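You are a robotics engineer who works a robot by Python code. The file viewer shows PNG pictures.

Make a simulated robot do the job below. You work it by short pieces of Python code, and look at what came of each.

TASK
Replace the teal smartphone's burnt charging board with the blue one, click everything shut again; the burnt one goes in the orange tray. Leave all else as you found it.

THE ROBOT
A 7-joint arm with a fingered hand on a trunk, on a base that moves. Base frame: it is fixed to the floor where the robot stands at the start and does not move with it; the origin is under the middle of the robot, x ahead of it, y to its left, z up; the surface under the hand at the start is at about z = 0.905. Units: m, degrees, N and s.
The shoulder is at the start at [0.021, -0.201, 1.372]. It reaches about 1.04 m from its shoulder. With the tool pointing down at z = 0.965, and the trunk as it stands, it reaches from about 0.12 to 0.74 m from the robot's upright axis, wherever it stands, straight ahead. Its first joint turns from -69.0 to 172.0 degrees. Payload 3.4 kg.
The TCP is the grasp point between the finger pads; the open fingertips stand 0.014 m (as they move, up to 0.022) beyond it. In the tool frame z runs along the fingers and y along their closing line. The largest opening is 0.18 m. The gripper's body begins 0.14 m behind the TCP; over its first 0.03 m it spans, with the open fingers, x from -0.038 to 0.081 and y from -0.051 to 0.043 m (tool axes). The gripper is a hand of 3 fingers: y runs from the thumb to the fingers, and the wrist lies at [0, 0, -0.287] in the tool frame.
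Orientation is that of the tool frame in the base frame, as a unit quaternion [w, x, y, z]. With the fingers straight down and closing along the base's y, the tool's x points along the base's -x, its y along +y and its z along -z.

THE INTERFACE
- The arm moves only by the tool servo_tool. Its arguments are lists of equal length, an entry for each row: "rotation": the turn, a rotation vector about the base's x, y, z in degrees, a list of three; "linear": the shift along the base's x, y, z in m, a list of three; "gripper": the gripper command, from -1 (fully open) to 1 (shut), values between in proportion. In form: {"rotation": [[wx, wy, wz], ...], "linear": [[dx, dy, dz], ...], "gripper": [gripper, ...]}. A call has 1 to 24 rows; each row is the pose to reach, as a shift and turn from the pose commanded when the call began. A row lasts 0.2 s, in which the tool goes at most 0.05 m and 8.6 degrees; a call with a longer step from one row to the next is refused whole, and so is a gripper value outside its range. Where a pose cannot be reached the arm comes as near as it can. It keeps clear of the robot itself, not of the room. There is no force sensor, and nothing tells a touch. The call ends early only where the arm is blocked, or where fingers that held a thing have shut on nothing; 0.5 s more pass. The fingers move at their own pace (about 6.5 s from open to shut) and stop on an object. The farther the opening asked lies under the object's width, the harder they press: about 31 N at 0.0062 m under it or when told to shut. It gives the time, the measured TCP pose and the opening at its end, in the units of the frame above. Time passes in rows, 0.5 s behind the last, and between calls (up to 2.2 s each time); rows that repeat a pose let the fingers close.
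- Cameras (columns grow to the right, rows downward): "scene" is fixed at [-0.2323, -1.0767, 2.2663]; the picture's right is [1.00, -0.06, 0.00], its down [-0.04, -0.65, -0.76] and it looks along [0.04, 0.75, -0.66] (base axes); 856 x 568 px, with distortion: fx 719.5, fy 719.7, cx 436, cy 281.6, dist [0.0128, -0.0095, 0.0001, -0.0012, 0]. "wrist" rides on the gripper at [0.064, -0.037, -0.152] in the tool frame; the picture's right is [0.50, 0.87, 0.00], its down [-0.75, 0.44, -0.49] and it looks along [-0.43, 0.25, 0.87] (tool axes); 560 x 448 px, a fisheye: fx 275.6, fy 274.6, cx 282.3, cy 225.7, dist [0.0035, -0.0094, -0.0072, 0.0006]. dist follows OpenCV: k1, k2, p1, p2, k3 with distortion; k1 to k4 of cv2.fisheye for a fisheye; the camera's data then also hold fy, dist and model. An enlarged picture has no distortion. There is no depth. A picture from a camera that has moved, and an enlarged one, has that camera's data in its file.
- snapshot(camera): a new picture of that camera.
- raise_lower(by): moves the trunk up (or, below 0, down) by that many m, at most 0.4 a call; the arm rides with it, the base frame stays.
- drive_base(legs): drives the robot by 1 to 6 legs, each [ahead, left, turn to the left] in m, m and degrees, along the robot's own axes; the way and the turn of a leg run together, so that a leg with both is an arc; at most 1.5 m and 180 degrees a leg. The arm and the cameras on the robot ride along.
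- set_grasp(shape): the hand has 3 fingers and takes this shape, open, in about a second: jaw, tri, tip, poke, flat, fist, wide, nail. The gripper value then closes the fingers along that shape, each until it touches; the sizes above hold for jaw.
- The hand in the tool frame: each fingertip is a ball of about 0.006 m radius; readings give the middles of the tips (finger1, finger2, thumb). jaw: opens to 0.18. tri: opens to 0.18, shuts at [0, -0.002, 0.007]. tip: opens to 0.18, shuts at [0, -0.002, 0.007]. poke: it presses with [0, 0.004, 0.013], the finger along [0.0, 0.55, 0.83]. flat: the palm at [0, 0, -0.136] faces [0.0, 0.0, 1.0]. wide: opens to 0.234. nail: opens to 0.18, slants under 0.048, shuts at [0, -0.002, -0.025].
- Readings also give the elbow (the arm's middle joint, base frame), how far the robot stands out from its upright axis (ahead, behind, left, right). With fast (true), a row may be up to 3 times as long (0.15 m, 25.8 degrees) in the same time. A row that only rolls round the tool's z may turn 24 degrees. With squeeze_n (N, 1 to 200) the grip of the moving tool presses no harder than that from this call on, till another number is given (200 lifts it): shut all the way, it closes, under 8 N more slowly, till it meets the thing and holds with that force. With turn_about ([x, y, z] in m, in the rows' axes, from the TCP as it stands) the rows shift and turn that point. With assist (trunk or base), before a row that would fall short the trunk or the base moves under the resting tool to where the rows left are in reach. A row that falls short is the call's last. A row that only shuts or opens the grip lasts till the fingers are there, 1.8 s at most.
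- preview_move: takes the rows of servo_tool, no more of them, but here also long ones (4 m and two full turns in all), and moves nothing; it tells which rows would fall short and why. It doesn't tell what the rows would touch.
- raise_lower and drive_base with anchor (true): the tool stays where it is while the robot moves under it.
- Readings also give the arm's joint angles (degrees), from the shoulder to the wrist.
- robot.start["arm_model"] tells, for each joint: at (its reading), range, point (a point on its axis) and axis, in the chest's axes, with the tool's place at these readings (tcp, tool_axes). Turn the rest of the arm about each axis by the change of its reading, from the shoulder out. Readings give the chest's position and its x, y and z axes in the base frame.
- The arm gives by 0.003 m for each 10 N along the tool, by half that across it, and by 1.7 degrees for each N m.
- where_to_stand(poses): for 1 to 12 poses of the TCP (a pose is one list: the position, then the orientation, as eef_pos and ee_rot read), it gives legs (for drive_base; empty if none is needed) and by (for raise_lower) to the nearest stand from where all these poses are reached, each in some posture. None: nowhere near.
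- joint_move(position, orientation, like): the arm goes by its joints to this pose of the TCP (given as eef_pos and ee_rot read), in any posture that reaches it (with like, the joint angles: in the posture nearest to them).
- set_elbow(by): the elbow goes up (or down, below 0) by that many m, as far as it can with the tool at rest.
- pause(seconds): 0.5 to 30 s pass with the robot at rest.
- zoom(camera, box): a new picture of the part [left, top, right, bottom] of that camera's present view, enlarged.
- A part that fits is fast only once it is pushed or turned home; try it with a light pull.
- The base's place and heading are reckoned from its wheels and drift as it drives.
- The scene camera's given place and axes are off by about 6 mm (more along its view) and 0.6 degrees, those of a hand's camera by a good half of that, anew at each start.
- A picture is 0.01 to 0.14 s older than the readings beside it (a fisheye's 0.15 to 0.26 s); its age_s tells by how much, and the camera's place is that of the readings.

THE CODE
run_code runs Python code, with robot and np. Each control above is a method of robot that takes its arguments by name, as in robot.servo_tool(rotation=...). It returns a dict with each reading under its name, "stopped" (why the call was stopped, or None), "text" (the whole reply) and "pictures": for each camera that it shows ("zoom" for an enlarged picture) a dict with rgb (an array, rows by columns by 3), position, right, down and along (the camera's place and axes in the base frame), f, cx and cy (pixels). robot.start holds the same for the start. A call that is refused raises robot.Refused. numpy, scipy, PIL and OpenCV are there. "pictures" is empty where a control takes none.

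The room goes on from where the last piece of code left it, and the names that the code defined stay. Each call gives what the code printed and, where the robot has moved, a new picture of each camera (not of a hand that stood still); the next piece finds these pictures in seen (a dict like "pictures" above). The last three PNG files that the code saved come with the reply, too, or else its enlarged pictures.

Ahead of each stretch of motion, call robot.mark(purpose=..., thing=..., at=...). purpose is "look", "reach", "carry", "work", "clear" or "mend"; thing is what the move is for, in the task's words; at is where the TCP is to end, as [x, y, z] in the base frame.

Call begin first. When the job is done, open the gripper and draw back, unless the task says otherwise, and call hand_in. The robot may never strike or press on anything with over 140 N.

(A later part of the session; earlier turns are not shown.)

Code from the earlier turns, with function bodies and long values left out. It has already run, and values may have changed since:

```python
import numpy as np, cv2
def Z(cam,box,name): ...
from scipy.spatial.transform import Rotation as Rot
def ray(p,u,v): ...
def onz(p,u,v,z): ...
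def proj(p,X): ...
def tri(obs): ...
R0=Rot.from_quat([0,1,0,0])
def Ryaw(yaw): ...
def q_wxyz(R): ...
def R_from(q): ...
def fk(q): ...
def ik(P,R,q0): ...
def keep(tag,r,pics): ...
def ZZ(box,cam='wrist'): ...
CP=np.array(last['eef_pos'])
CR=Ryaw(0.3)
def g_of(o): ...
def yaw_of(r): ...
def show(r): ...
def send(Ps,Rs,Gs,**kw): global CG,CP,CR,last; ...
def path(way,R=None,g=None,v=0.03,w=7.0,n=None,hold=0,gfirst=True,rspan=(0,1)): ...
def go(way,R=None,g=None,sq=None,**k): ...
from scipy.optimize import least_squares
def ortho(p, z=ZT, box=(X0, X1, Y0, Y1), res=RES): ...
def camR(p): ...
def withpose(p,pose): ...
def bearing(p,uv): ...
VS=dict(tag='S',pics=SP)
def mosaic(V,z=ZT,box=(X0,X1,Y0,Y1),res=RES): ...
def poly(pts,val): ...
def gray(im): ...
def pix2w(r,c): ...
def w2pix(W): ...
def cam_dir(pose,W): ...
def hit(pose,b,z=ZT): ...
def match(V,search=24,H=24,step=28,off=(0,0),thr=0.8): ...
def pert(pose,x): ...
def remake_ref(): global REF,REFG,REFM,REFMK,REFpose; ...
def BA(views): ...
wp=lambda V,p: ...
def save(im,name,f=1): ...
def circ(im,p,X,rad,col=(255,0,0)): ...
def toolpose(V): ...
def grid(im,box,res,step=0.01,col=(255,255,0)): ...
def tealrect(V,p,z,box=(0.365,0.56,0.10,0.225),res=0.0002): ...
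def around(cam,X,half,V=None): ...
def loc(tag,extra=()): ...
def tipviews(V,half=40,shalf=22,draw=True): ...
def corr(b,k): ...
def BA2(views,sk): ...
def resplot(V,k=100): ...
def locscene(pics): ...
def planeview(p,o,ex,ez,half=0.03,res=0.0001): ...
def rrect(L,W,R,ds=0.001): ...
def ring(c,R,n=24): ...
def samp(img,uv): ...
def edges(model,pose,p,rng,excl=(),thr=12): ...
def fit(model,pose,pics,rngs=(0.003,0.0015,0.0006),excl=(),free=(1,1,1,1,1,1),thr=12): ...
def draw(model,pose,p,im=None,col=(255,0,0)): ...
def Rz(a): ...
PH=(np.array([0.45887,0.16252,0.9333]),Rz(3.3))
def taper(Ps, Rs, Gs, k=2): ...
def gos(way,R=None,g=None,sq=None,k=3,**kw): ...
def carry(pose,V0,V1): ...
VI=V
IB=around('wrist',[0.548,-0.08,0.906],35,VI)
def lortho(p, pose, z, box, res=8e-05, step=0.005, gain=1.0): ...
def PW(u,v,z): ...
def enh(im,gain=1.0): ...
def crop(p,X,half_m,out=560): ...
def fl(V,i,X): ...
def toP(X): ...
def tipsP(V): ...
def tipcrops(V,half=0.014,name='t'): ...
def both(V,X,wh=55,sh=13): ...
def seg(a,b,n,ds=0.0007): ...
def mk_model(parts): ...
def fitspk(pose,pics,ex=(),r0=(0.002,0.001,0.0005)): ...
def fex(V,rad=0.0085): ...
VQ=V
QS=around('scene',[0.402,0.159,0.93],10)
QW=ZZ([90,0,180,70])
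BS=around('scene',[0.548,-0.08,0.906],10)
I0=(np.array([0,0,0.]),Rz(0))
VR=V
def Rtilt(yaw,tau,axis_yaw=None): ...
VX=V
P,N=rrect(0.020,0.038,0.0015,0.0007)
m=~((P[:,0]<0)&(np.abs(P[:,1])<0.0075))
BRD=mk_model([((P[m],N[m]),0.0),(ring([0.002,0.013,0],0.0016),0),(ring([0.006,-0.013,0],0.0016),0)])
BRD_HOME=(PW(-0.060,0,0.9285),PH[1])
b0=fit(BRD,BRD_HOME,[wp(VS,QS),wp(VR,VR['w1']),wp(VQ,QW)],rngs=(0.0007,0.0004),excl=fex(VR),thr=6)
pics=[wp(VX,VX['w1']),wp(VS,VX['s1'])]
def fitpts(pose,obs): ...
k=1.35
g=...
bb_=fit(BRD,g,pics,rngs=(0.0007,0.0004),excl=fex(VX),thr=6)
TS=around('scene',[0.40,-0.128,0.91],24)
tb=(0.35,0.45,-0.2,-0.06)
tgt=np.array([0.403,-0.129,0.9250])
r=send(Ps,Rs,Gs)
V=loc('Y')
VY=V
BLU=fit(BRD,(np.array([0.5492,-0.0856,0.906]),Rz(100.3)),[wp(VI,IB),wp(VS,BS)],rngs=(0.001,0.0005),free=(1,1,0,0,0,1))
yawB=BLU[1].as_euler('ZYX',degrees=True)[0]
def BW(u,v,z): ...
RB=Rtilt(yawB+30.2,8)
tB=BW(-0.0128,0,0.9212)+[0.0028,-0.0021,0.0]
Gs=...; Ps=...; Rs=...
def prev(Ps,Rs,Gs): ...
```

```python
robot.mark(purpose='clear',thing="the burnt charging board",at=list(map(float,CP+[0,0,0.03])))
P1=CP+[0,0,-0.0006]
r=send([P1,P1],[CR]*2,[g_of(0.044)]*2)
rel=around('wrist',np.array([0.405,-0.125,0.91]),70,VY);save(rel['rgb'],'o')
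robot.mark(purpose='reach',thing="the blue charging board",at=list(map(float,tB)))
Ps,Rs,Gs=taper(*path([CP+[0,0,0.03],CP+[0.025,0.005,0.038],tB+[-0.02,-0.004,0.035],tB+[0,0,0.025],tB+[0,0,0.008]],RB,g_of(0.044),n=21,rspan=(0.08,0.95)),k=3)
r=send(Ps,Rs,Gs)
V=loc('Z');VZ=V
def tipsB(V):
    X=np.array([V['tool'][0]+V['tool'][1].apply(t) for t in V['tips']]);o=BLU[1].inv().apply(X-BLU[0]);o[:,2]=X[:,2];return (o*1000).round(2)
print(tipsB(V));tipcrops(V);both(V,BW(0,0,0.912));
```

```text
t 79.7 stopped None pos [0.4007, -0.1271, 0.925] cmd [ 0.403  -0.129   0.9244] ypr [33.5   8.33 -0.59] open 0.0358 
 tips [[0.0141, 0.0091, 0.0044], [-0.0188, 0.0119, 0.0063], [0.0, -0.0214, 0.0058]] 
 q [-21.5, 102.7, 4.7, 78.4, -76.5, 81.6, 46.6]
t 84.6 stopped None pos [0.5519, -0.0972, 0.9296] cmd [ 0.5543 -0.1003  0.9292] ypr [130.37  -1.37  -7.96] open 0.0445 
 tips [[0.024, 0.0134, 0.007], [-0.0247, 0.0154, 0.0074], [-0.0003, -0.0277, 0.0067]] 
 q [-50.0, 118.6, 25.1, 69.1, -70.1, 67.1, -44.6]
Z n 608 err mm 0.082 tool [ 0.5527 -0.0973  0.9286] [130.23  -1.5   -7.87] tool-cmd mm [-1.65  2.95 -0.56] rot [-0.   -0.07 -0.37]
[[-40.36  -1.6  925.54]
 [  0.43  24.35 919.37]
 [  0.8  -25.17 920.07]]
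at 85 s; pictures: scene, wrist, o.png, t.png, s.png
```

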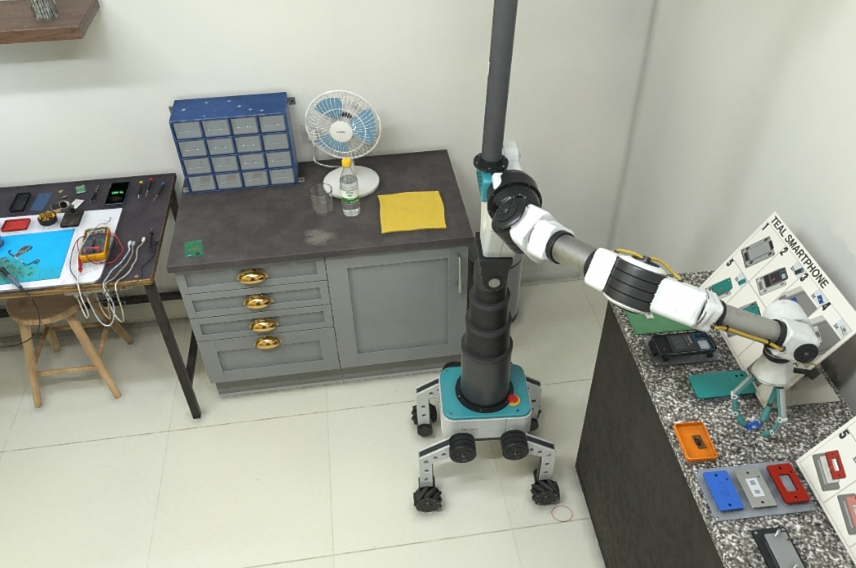

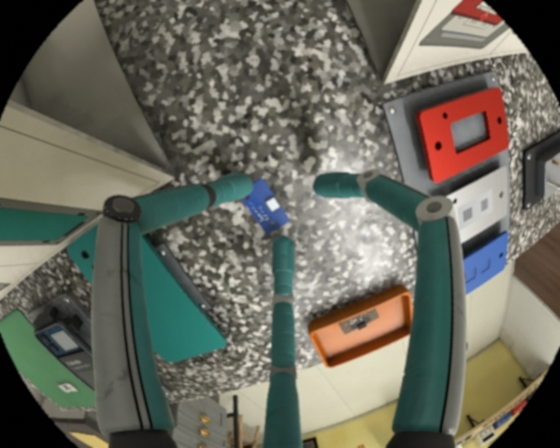

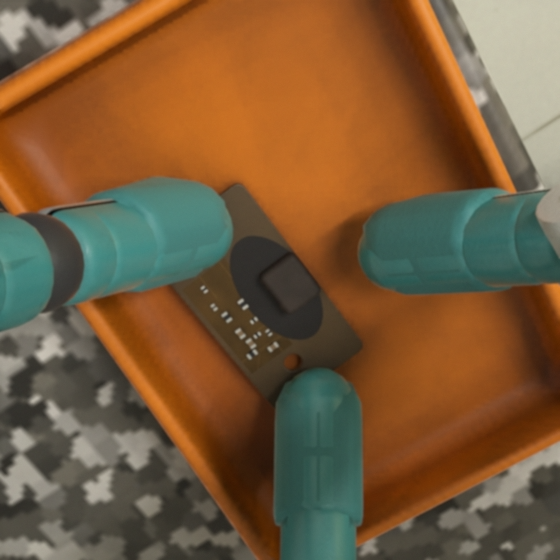

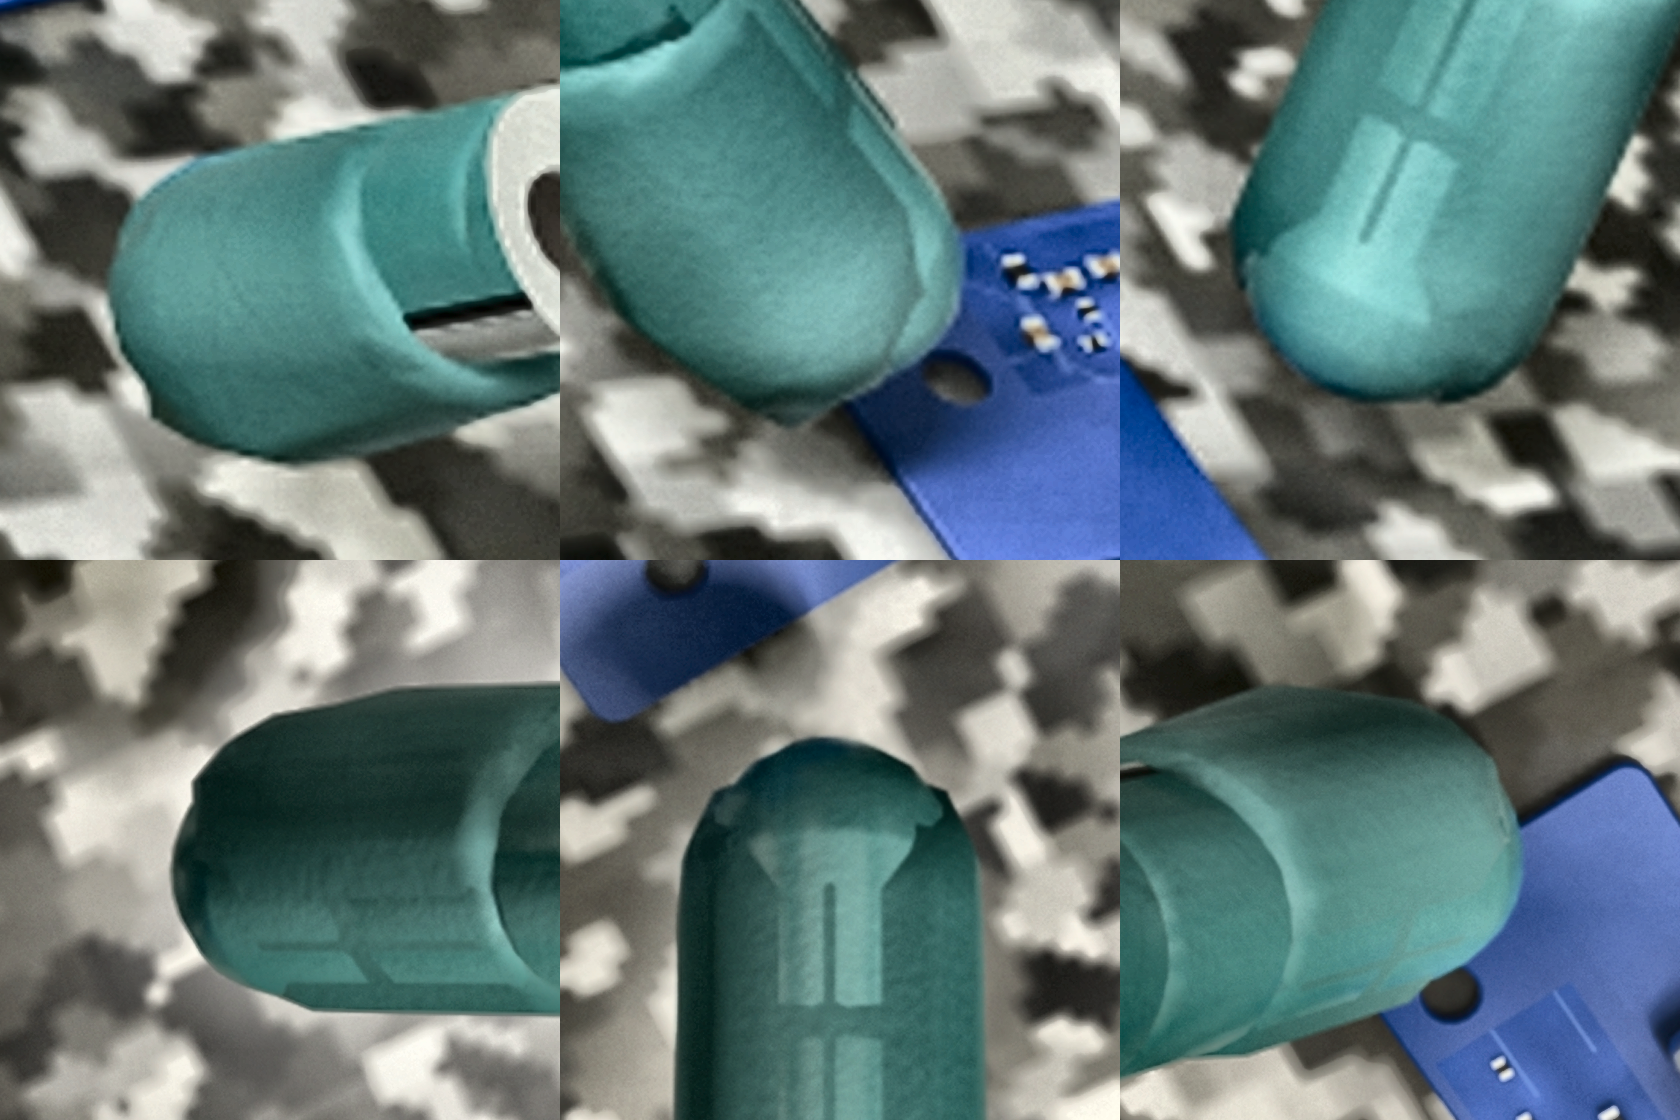

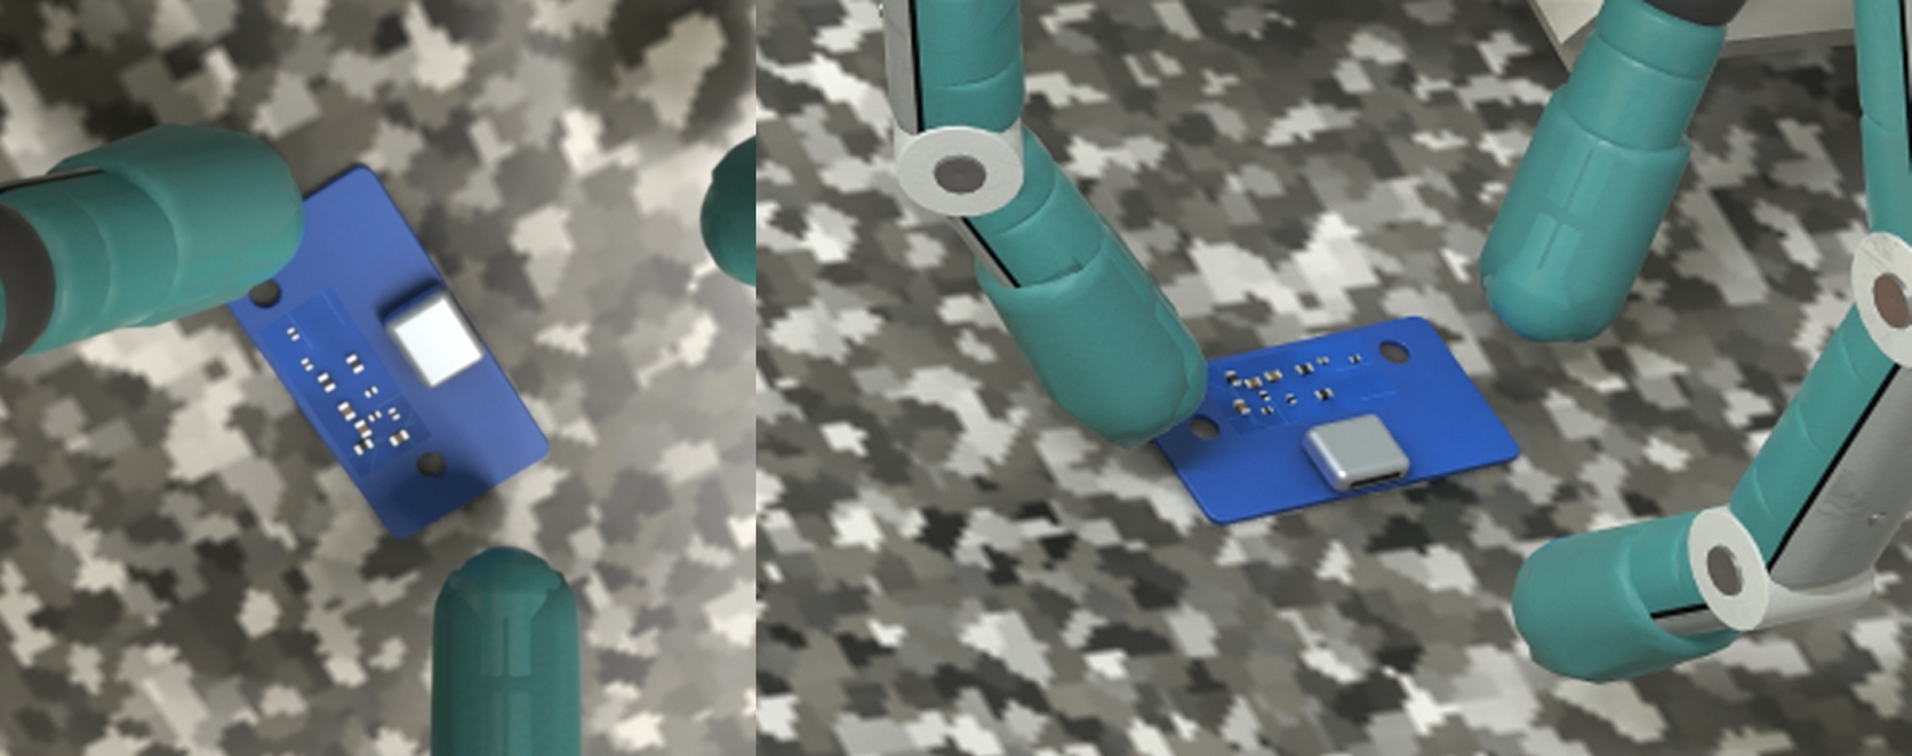

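```python
d=BLU[1].apply([-0.0005,0.0004,0]);t=np.array([CP[0]+d[0],CP[1]+d[1],0.9205])
Ps,Rs,Gs=taper(*path([t],n=4),k=2)
r=send(Ps+[t]*3,Rs+[CR]*3,Gs+[g_of(0.028)]*3,squeeze_n=5)
V=loc('a');Va=V;print(tipsB(V));tipcrops(V);both(V,BW(0,0,0.908));
```

```text
t 86.9 stopped None pos [0.5521, -0.0992, 0.9218] cmd [ 0.554  -0.1009  0.9205] ypr [130.37  -1.37  -7.96] open 0.0301 
 tips [[0.0109, 0.006, 0.0039], [-0.0164, 0.0143, 0.0067], [-0.0004, -0.0198, 0.0072]] 
 q [-51.0, 118.7, 25.0, 68.9, -69.8, 66.2, -44.7]
a n 576 err mm 0.082 tool [ 0.5523 -0.0979  0.9204] [130.22  -1.52  -7.85] tool-cmd mm [-1.71  2.96 -0.09] rot [ 0.02 -0.09 -0.38]
[[-25.51  -1.05 918.28]
 [ -6.54  19.72 912.76]
 [ -3.56 -17.82 911.88]]
at 87 s; pictures: scene, wrist, t.png, s.png
```

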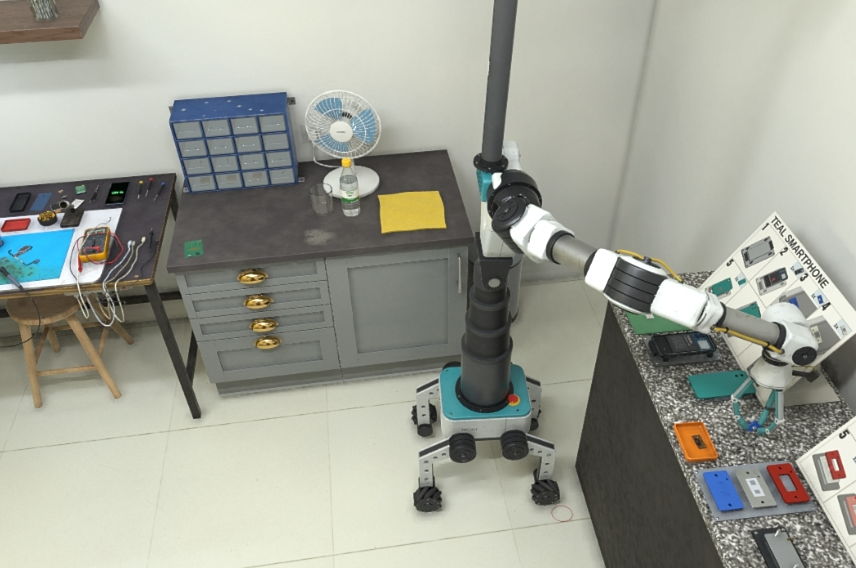

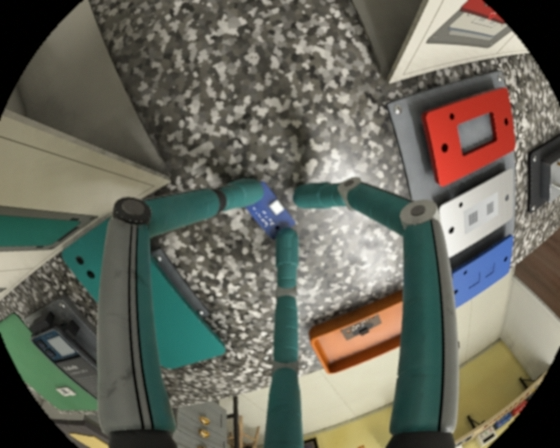

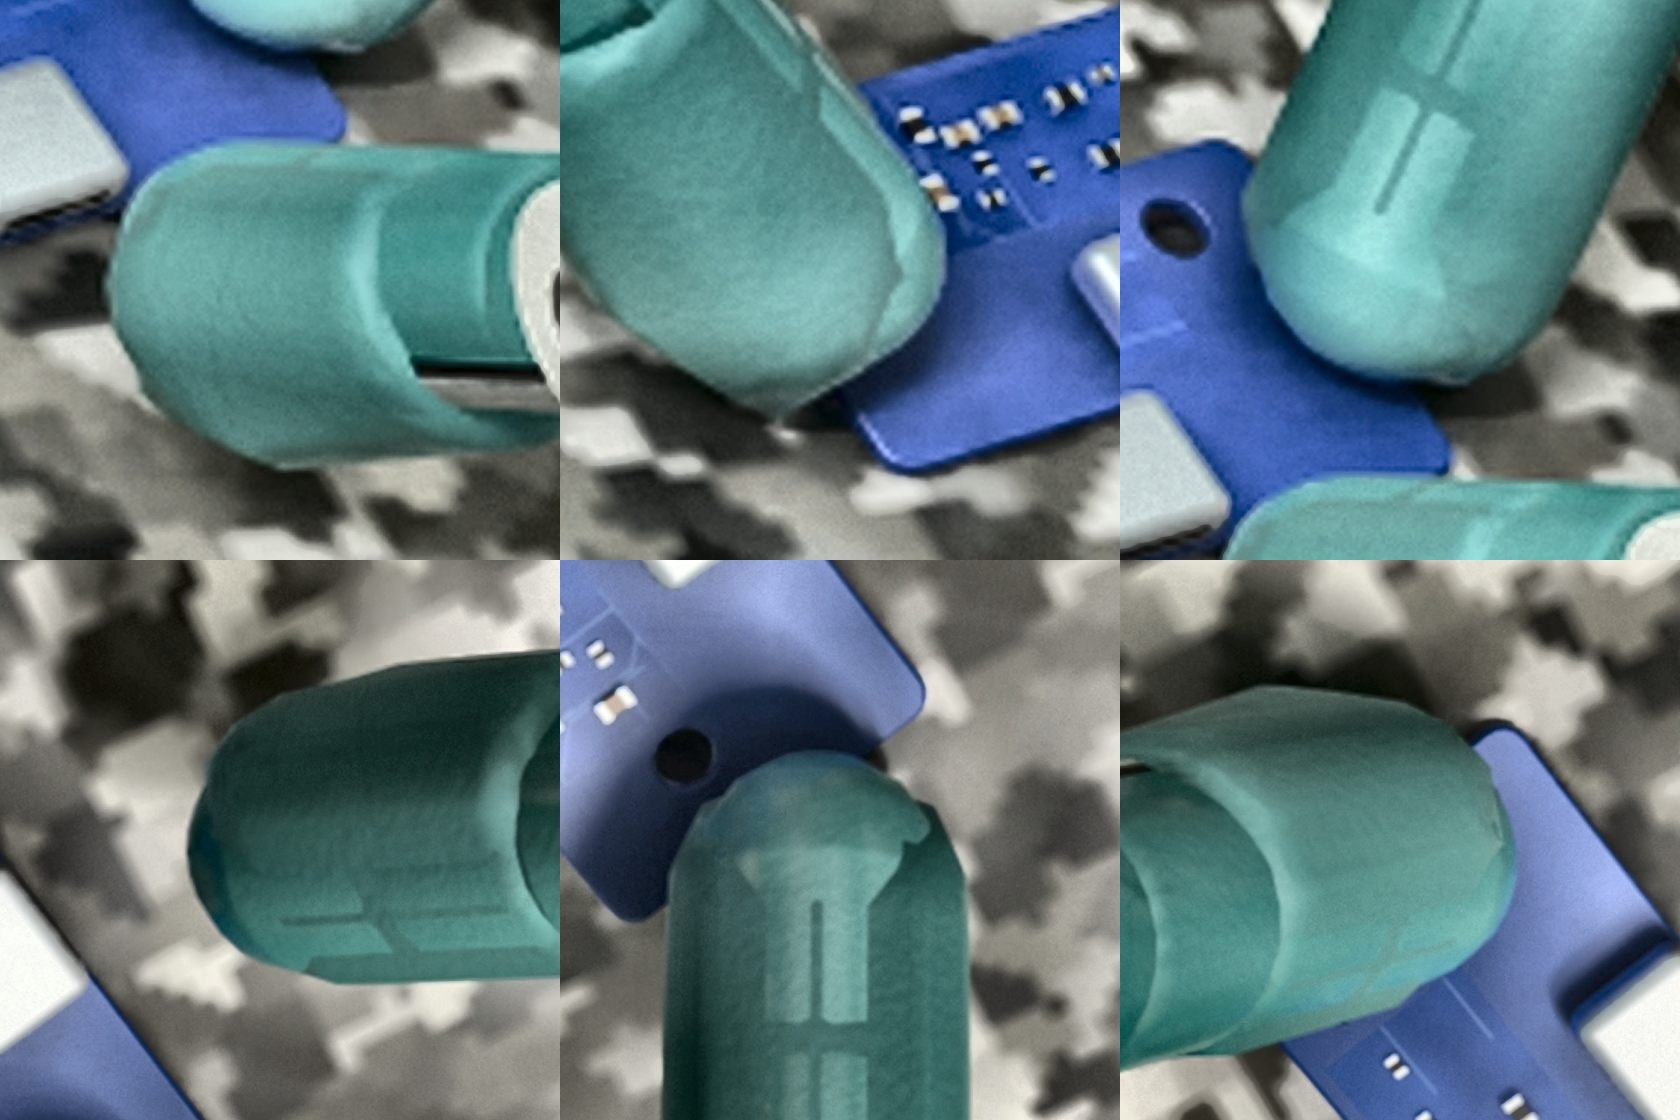

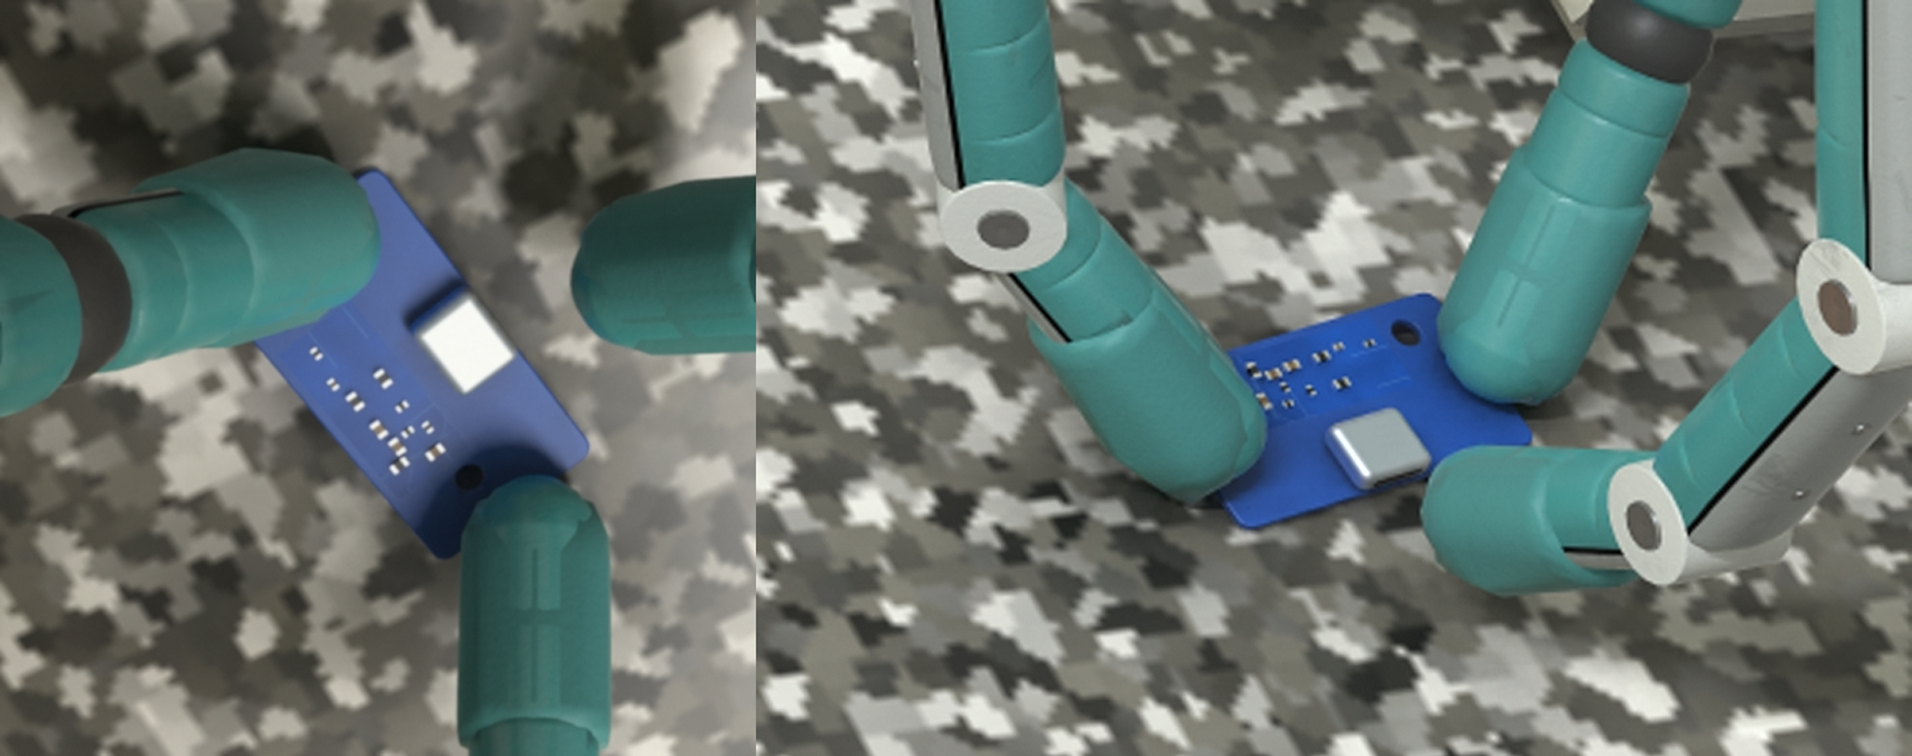

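```python
robot.mark(purpose='carry',thing="the blue charging board, onto the phone's dowels",at=[0.392,0.155,0.946])
r=gos([CP+[0,0,0.025]],n=6,k=3)
V=loc('b');Vb=V;print(tipsB(V))
g=carry(bb_,VX,V);pics=both(V,g[0])
bl=fit(BRD,g,pics,rngs=(0.0025,0.0015,0.001,0.0005,0.0003),excl=fex(V),thr=10)
save(np.hstack([draw(BRD,bl,pics[0]),draw(BRD,bl,pics[1])[:560]]),'s',1.35)
def inhand(pose,V):
    tp=V['tool'];return tp[1].inv().apply(pose[0]-tp[0]),tp[1].inv()*pose[1]
for p_,V_ in ((bb_,VX),(bl,Vb)):
    a,b=inhand(p_,V_);print(a*1e3,(Ryaw(30)*b).as_euler('ZYX',degrees=True))
```

```text
t 88.8 stopped None pos [0.5519, -0.1001, 0.945] cmd [ 0.554  -0.1009  0.9455] ypr [130.37  -1.37  -7.96] open 0.0297 
 tips [[0.0109, 0.006, 0.0039], [-0.0164, 0.0143, 0.0067], [-0.0004, -0.0198, 0.0072]] 
 q [-48.0, 118.6, 24.5, 69.0, -70.0, 68.7, -45.0]
b n 611 err mm 0.074 tool [ 0.5521 -0.0989  0.944 ] [130.23  -1.5   -7.88] tool-cmd mm [-1.96  1.98 -1.47] rot [-0.01 -0.07 -0.37]
[[-26.43  -0.63 941.9 ]
 [ -7.46  20.15 936.38]
 [ -4.48 -17.39 935.48]]
fit [548.55 -89.54 930.67] [105.39 -15.16   0.61] n 181 med px 0.28
[-10.5705  -3.7332  11.3047] [  7.023  -22.4952   0.1205]
[-10.9349  -4.2414  11.8506] [  5.2874 -23.159   -0.0892]
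at 89 s; pictures: scene, wrist, s.png
```

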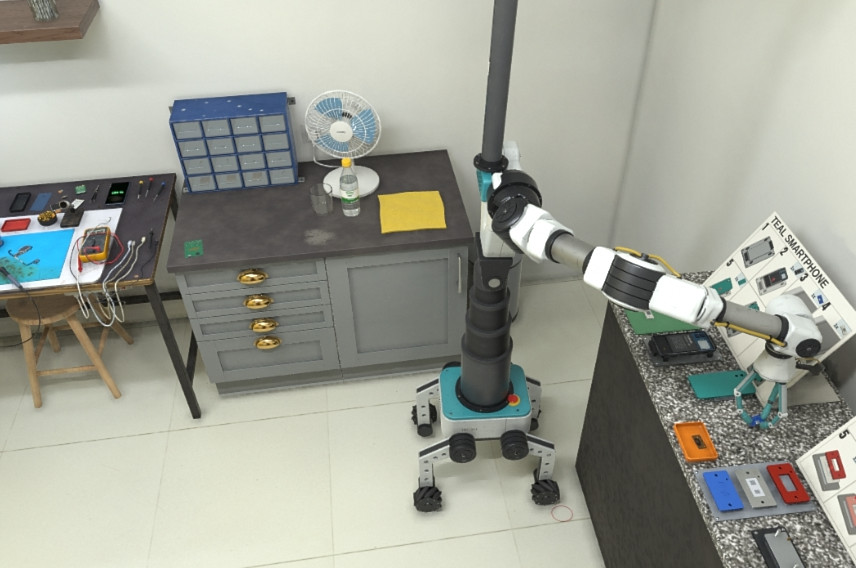

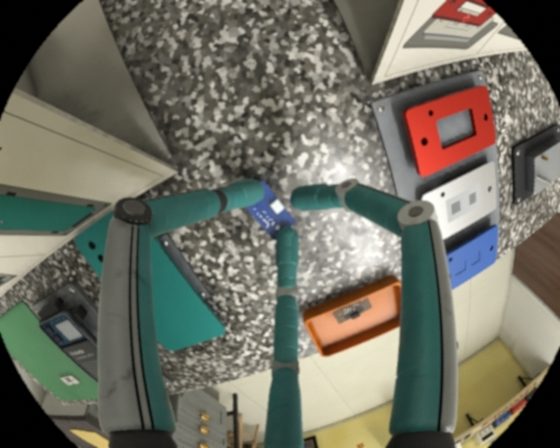

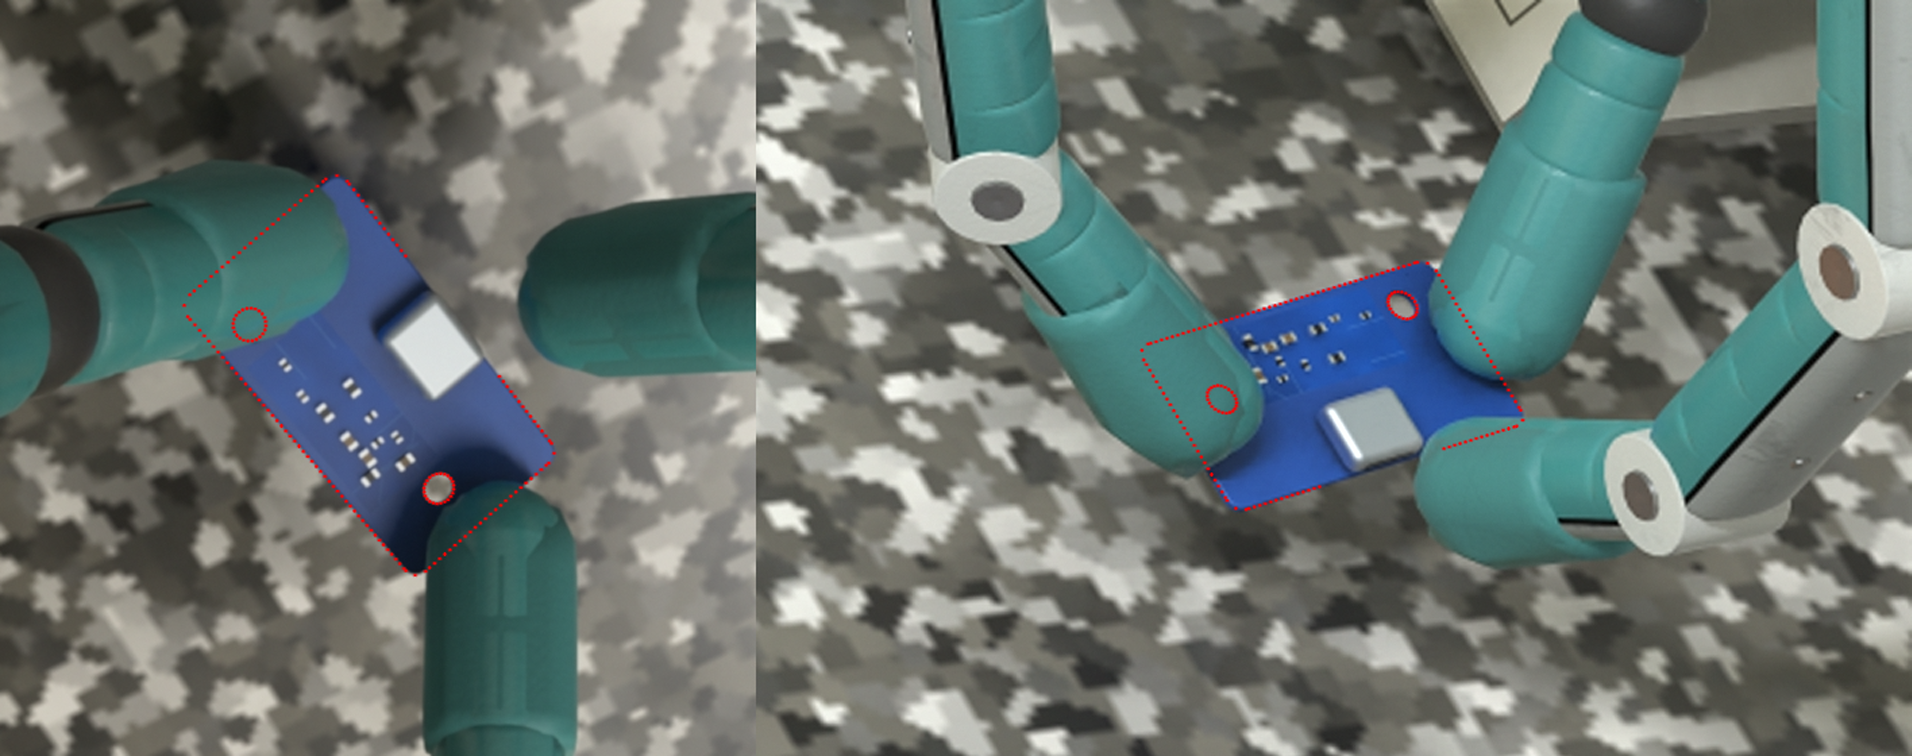

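```python
def cmd_for(objT,obj,V):
    # command that takes the held object from its measured pose to objT
    dR=objT[1]*obj[1].inv();tp=V['tool'][0]
    newtool=objT[0]+dR.apply(tp-obj[0])
    return V['cmd'][0]+(newtool-tp),dR*V['cmd'][1],newtool
def brdT(z,pitch=-5,du=0,dv=0): return (PW(-0.060+du,dv,z),Rot.from_euler('ZYX',[3.35,pitch,0],degrees=True))
c,Rc,nt=cmd_for(brdT(0.9365),bl,Vb)
c=nt+[0.004,-0.002,0.0004]
print(c,(Rc*R0.inv()).as_euler('zyx',degrees=True))
Ps,Rs,Gs=taper(*path([CP+[-0.012,0.012,0.018],c+[0.012,-0.02,0.02],c+[0,0,0.012],c],Rc,n=21,rspan=(0.0,0.93)),k=3)
prev(Ps,Rs,Gs)
r=send(Ps,Rs,Gs)
def meas_b(tag,prev_pose,prevV,rngs=(0.001,0.0005,0.0003)):
    V=loc(tag);g=carry(prev_pose,prevV,V);pics=both(V,g[0],wh=48,sh=10)
    print('carried',toP(g[0]),g[1].as_euler('ZYX',degrees=True))
    b=fit(BRD,g,pics,rngs=rngs,excl=fex(V),thr=10);print('fitted',toP(b[0]))
    for q in (g,b): print('holes',toP(q[0]+q[1].apply([[0.002,0.013,-0.001],[0.006,-0.013,-0.001]])).ravel())
    save(np.hstack([draw(BRD,b,pics[0]),draw(BRD,b,pics[1])[:560]]),'s',1.35)
    return V,b,g
Vc,bl2,g2=meas_b('c',bl,Vb)
```

```text
[0.3956 0.1559 0.9518] [28.6175 18.1078 -1.0019]
every row is in reach
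fingertips at the last pose, as now bent (base frame): [[0.381, 0.158, 0.952], [0.399, 0.178, 0.942], [0.401, 0.14, 0.942]]
t 93.7 stopped None pos [0.3953, 0.1569, 0.9511] cmd [0.3956 0.1559 0.9518] ypr [28.59 18.25 -0.62] open 0.0297 
 tips [[0.0109, 0.006, 0.0039], [-0.0164, 0.0143, 0.0067], [-0.0004, -0.0198, 0.0072]] 
 q [-38.6, 131.6, 14.9, 103.9, -55.3, 70.8, 83.7]
c n 489 err mm 0.034 tool [0.3921 0.1578 0.9513] [28.57 18.4  -1.02] tool-cmd mm [-3.47  1.88 -0.51] rot [-0.03  0.29 -0.05]
carried [[-59.55  -0.08 936.35]] [ 3.6408 -4.7302  0.1084]
fit [399.38 159.08 936.2 ] [ 3.46 -4.27  0.96] n 169 med px 0.4
fitted [[-59.59  -0.01 936.2 ]]
holes [-57.55  12.93 935.55 -53.41 -13.04 935.83]
holes [-57.57  13.01 935.57 -53.48 -12.98 935.43]
at 94 s; pictures: scene, wrist, s.png
```

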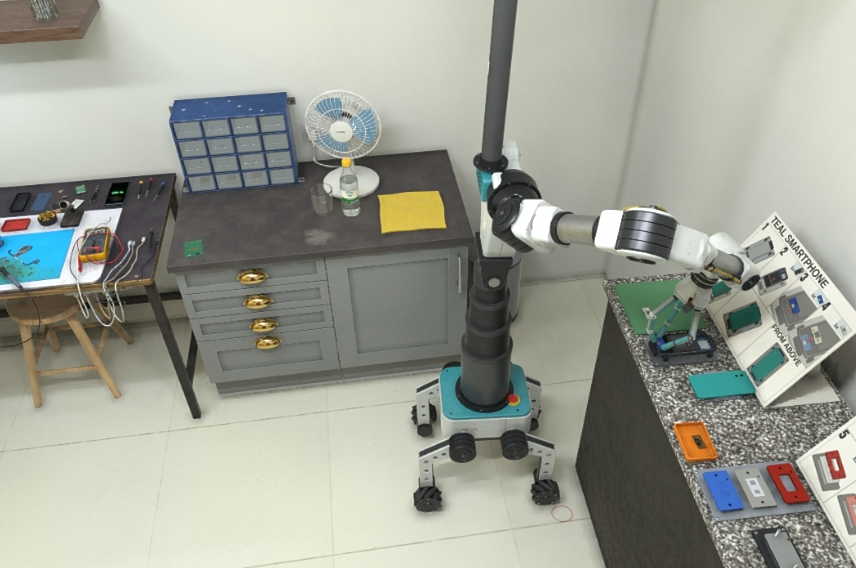

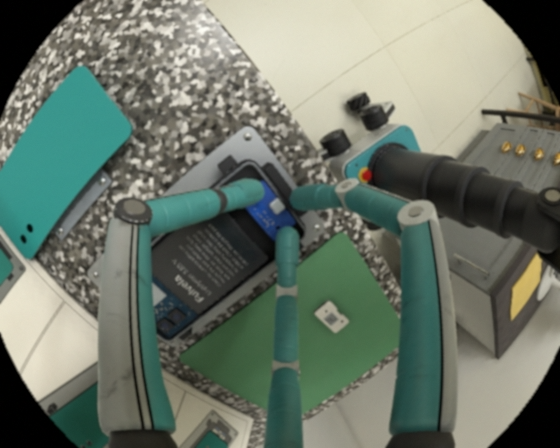

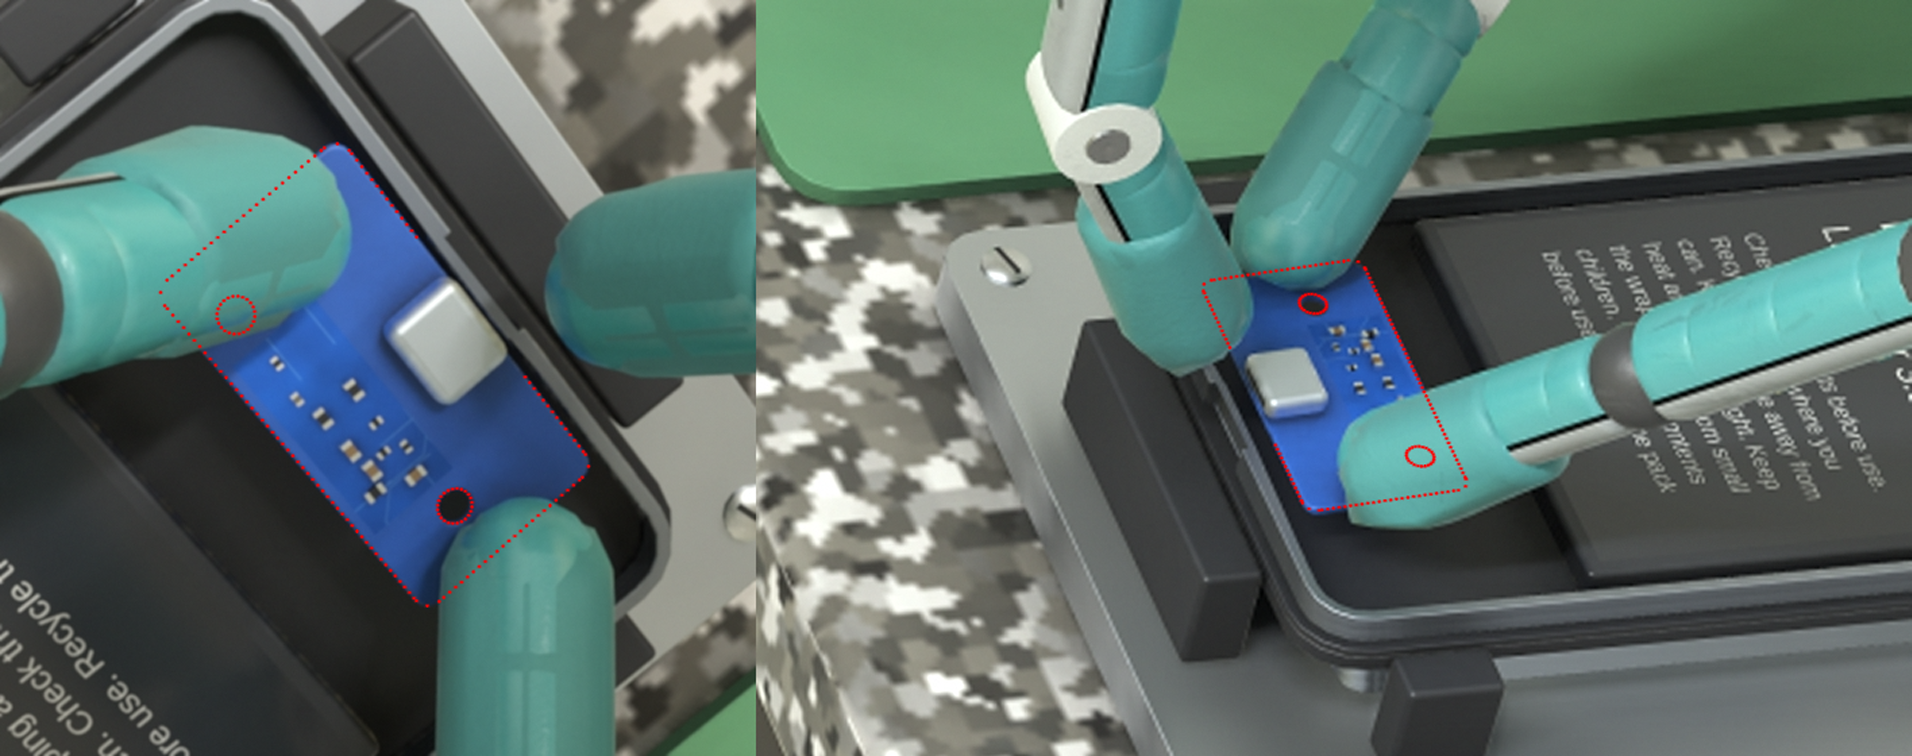

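```python
d=PH[1].apply([-0.00045,-0.0001,0])
r=gos([CP+d+[0,0,-0.001],CP+d+[0,0,-0.0048]],n=4,k=2)
Vd,bl3,g3=meas_b('d',bl,Vb)
```

```text
t 95.1 stopped None pos [0.3933, 0.1575, 0.9473] cmd [0.3952 0.1558 0.947 ] ypr [28.61 18.22 -0.73] open 0.0297 
 tips [[0.0109, 0.006, 0.0039], [-0.0164, 0.0143, 0.0067], [-0.0004, -0.0198, 0.0072]] 
 q [-39.0, 131.6, 14.8, 104.1, -55.6, 70.2, 83.9]
d n 470 err mm 0.032 tool [0.3912 0.1583 0.947 ] [28.57 18.36 -1.01] tool-cmd mm [-3.96  2.58 -0.03] rot [-0.02  0.25 -0.05]
carried [[-60.44   0.55 932.04]] [ 3.6428 -4.7745  0.1187]
fit [398.52 159.97 931.73] [ 3.61 -2.65 -1.13] n 157 med px 0.27
fitted [[-60.4    0.92 931.73]]
holes [-58.45  13.56 931.24 -54.3  -12.41 931.52]
holes [-58.41  13.91 930.57 -54.3  -12.06 931.27]
at 95 s; pictures: scene, wrist, s.png
```

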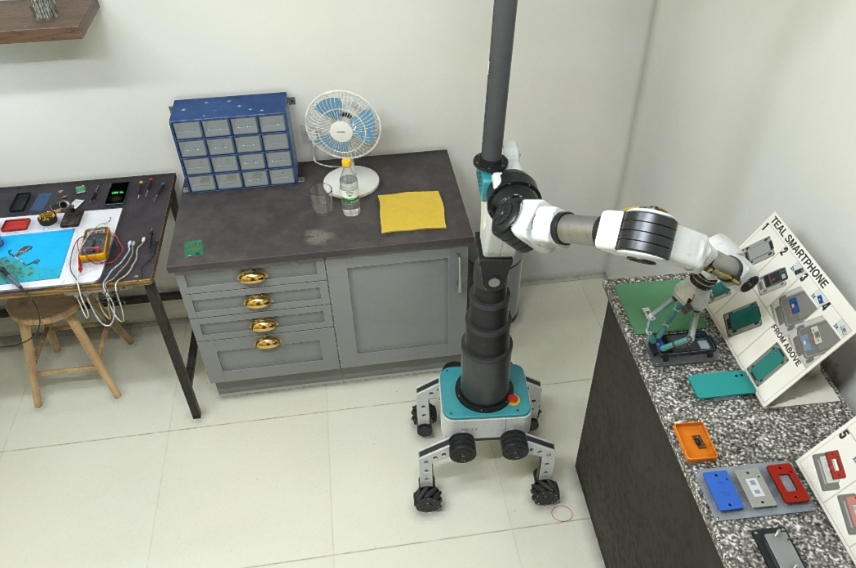

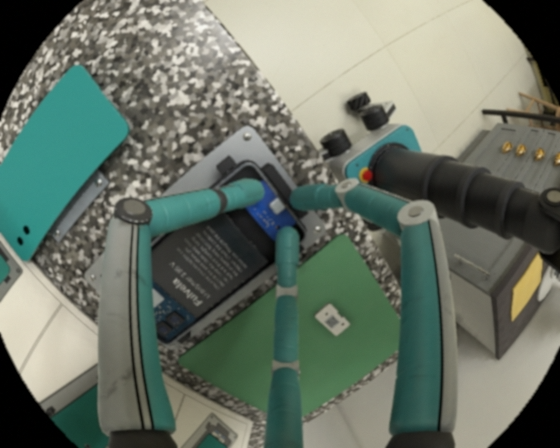

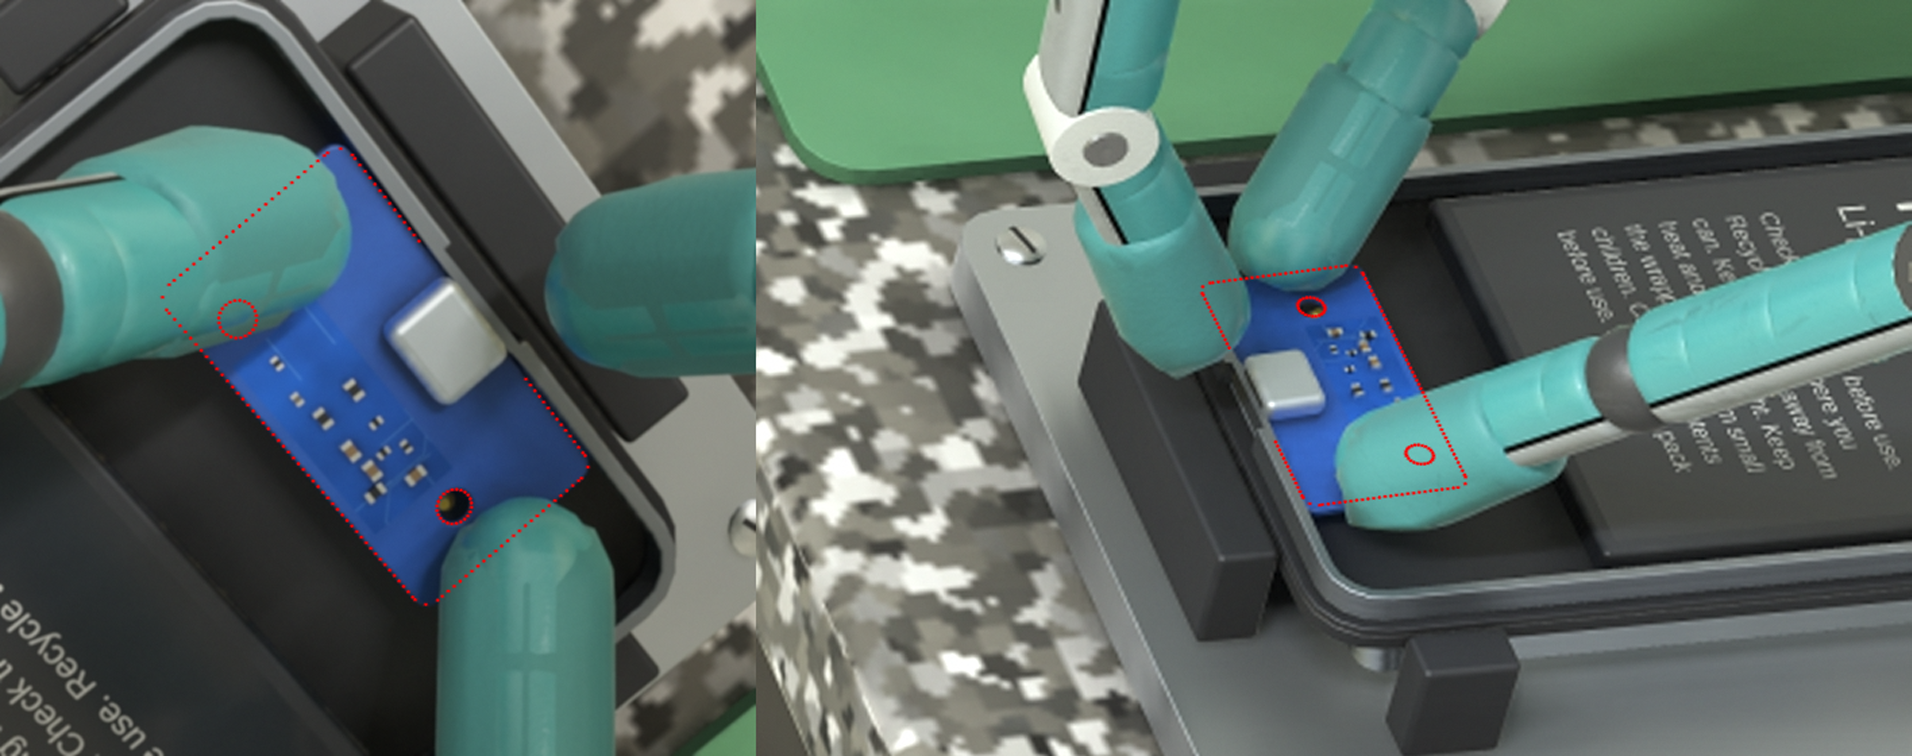

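```python
d=PH[1].apply([0.00035,-0.0006,0])
r=gos([CP+d+[0,0,-0.0005],CP+d+[0,0,-0.0027]],n=4,k=2)
Ve,bl4,g4=meas_b('e',bl,Vb,rngs=(0.0004,0.0003))
```

```text
t 96.4 stopped None pos [0.394, 0.1583, 0.9445] cmd [0.3955 0.1552 0.9443] ypr [28.61 18.22 -0.73] open 0.0297 
 tips [[0.0109, 0.006, 0.0039], [-0.0164, 0.0143, 0.0067], [-0.0004, -0.0198, 0.0072]] 
 q [-39.4, 131.6, 14.8, 104.0, -55.6, 69.9, 83.8]
e n 463 err mm 0.032 tool [0.3915 0.1576 0.9443] [28.55 18.37 -1.  ] tool-cmd mm [-3.99  2.45  0.02] rot [-0.02  0.26 -0.07]
carried [[-60.13  -0.19 929.39]] [ 3.6206 -4.7664  0.119 ]
fit [398.85 159.02 929.2 ] [ 3.57 -4.12  0.27] n 159 med px 0.17
fitted [[-60.12  -0.04 929.2 ]]
holes [-58.13  12.82 928.58 -54.   -13.15 928.86]
holes [-58.12  12.98 928.41 -54.   -13.   928.57]
at 96 s; pictures: scene, wrist, s.png
```

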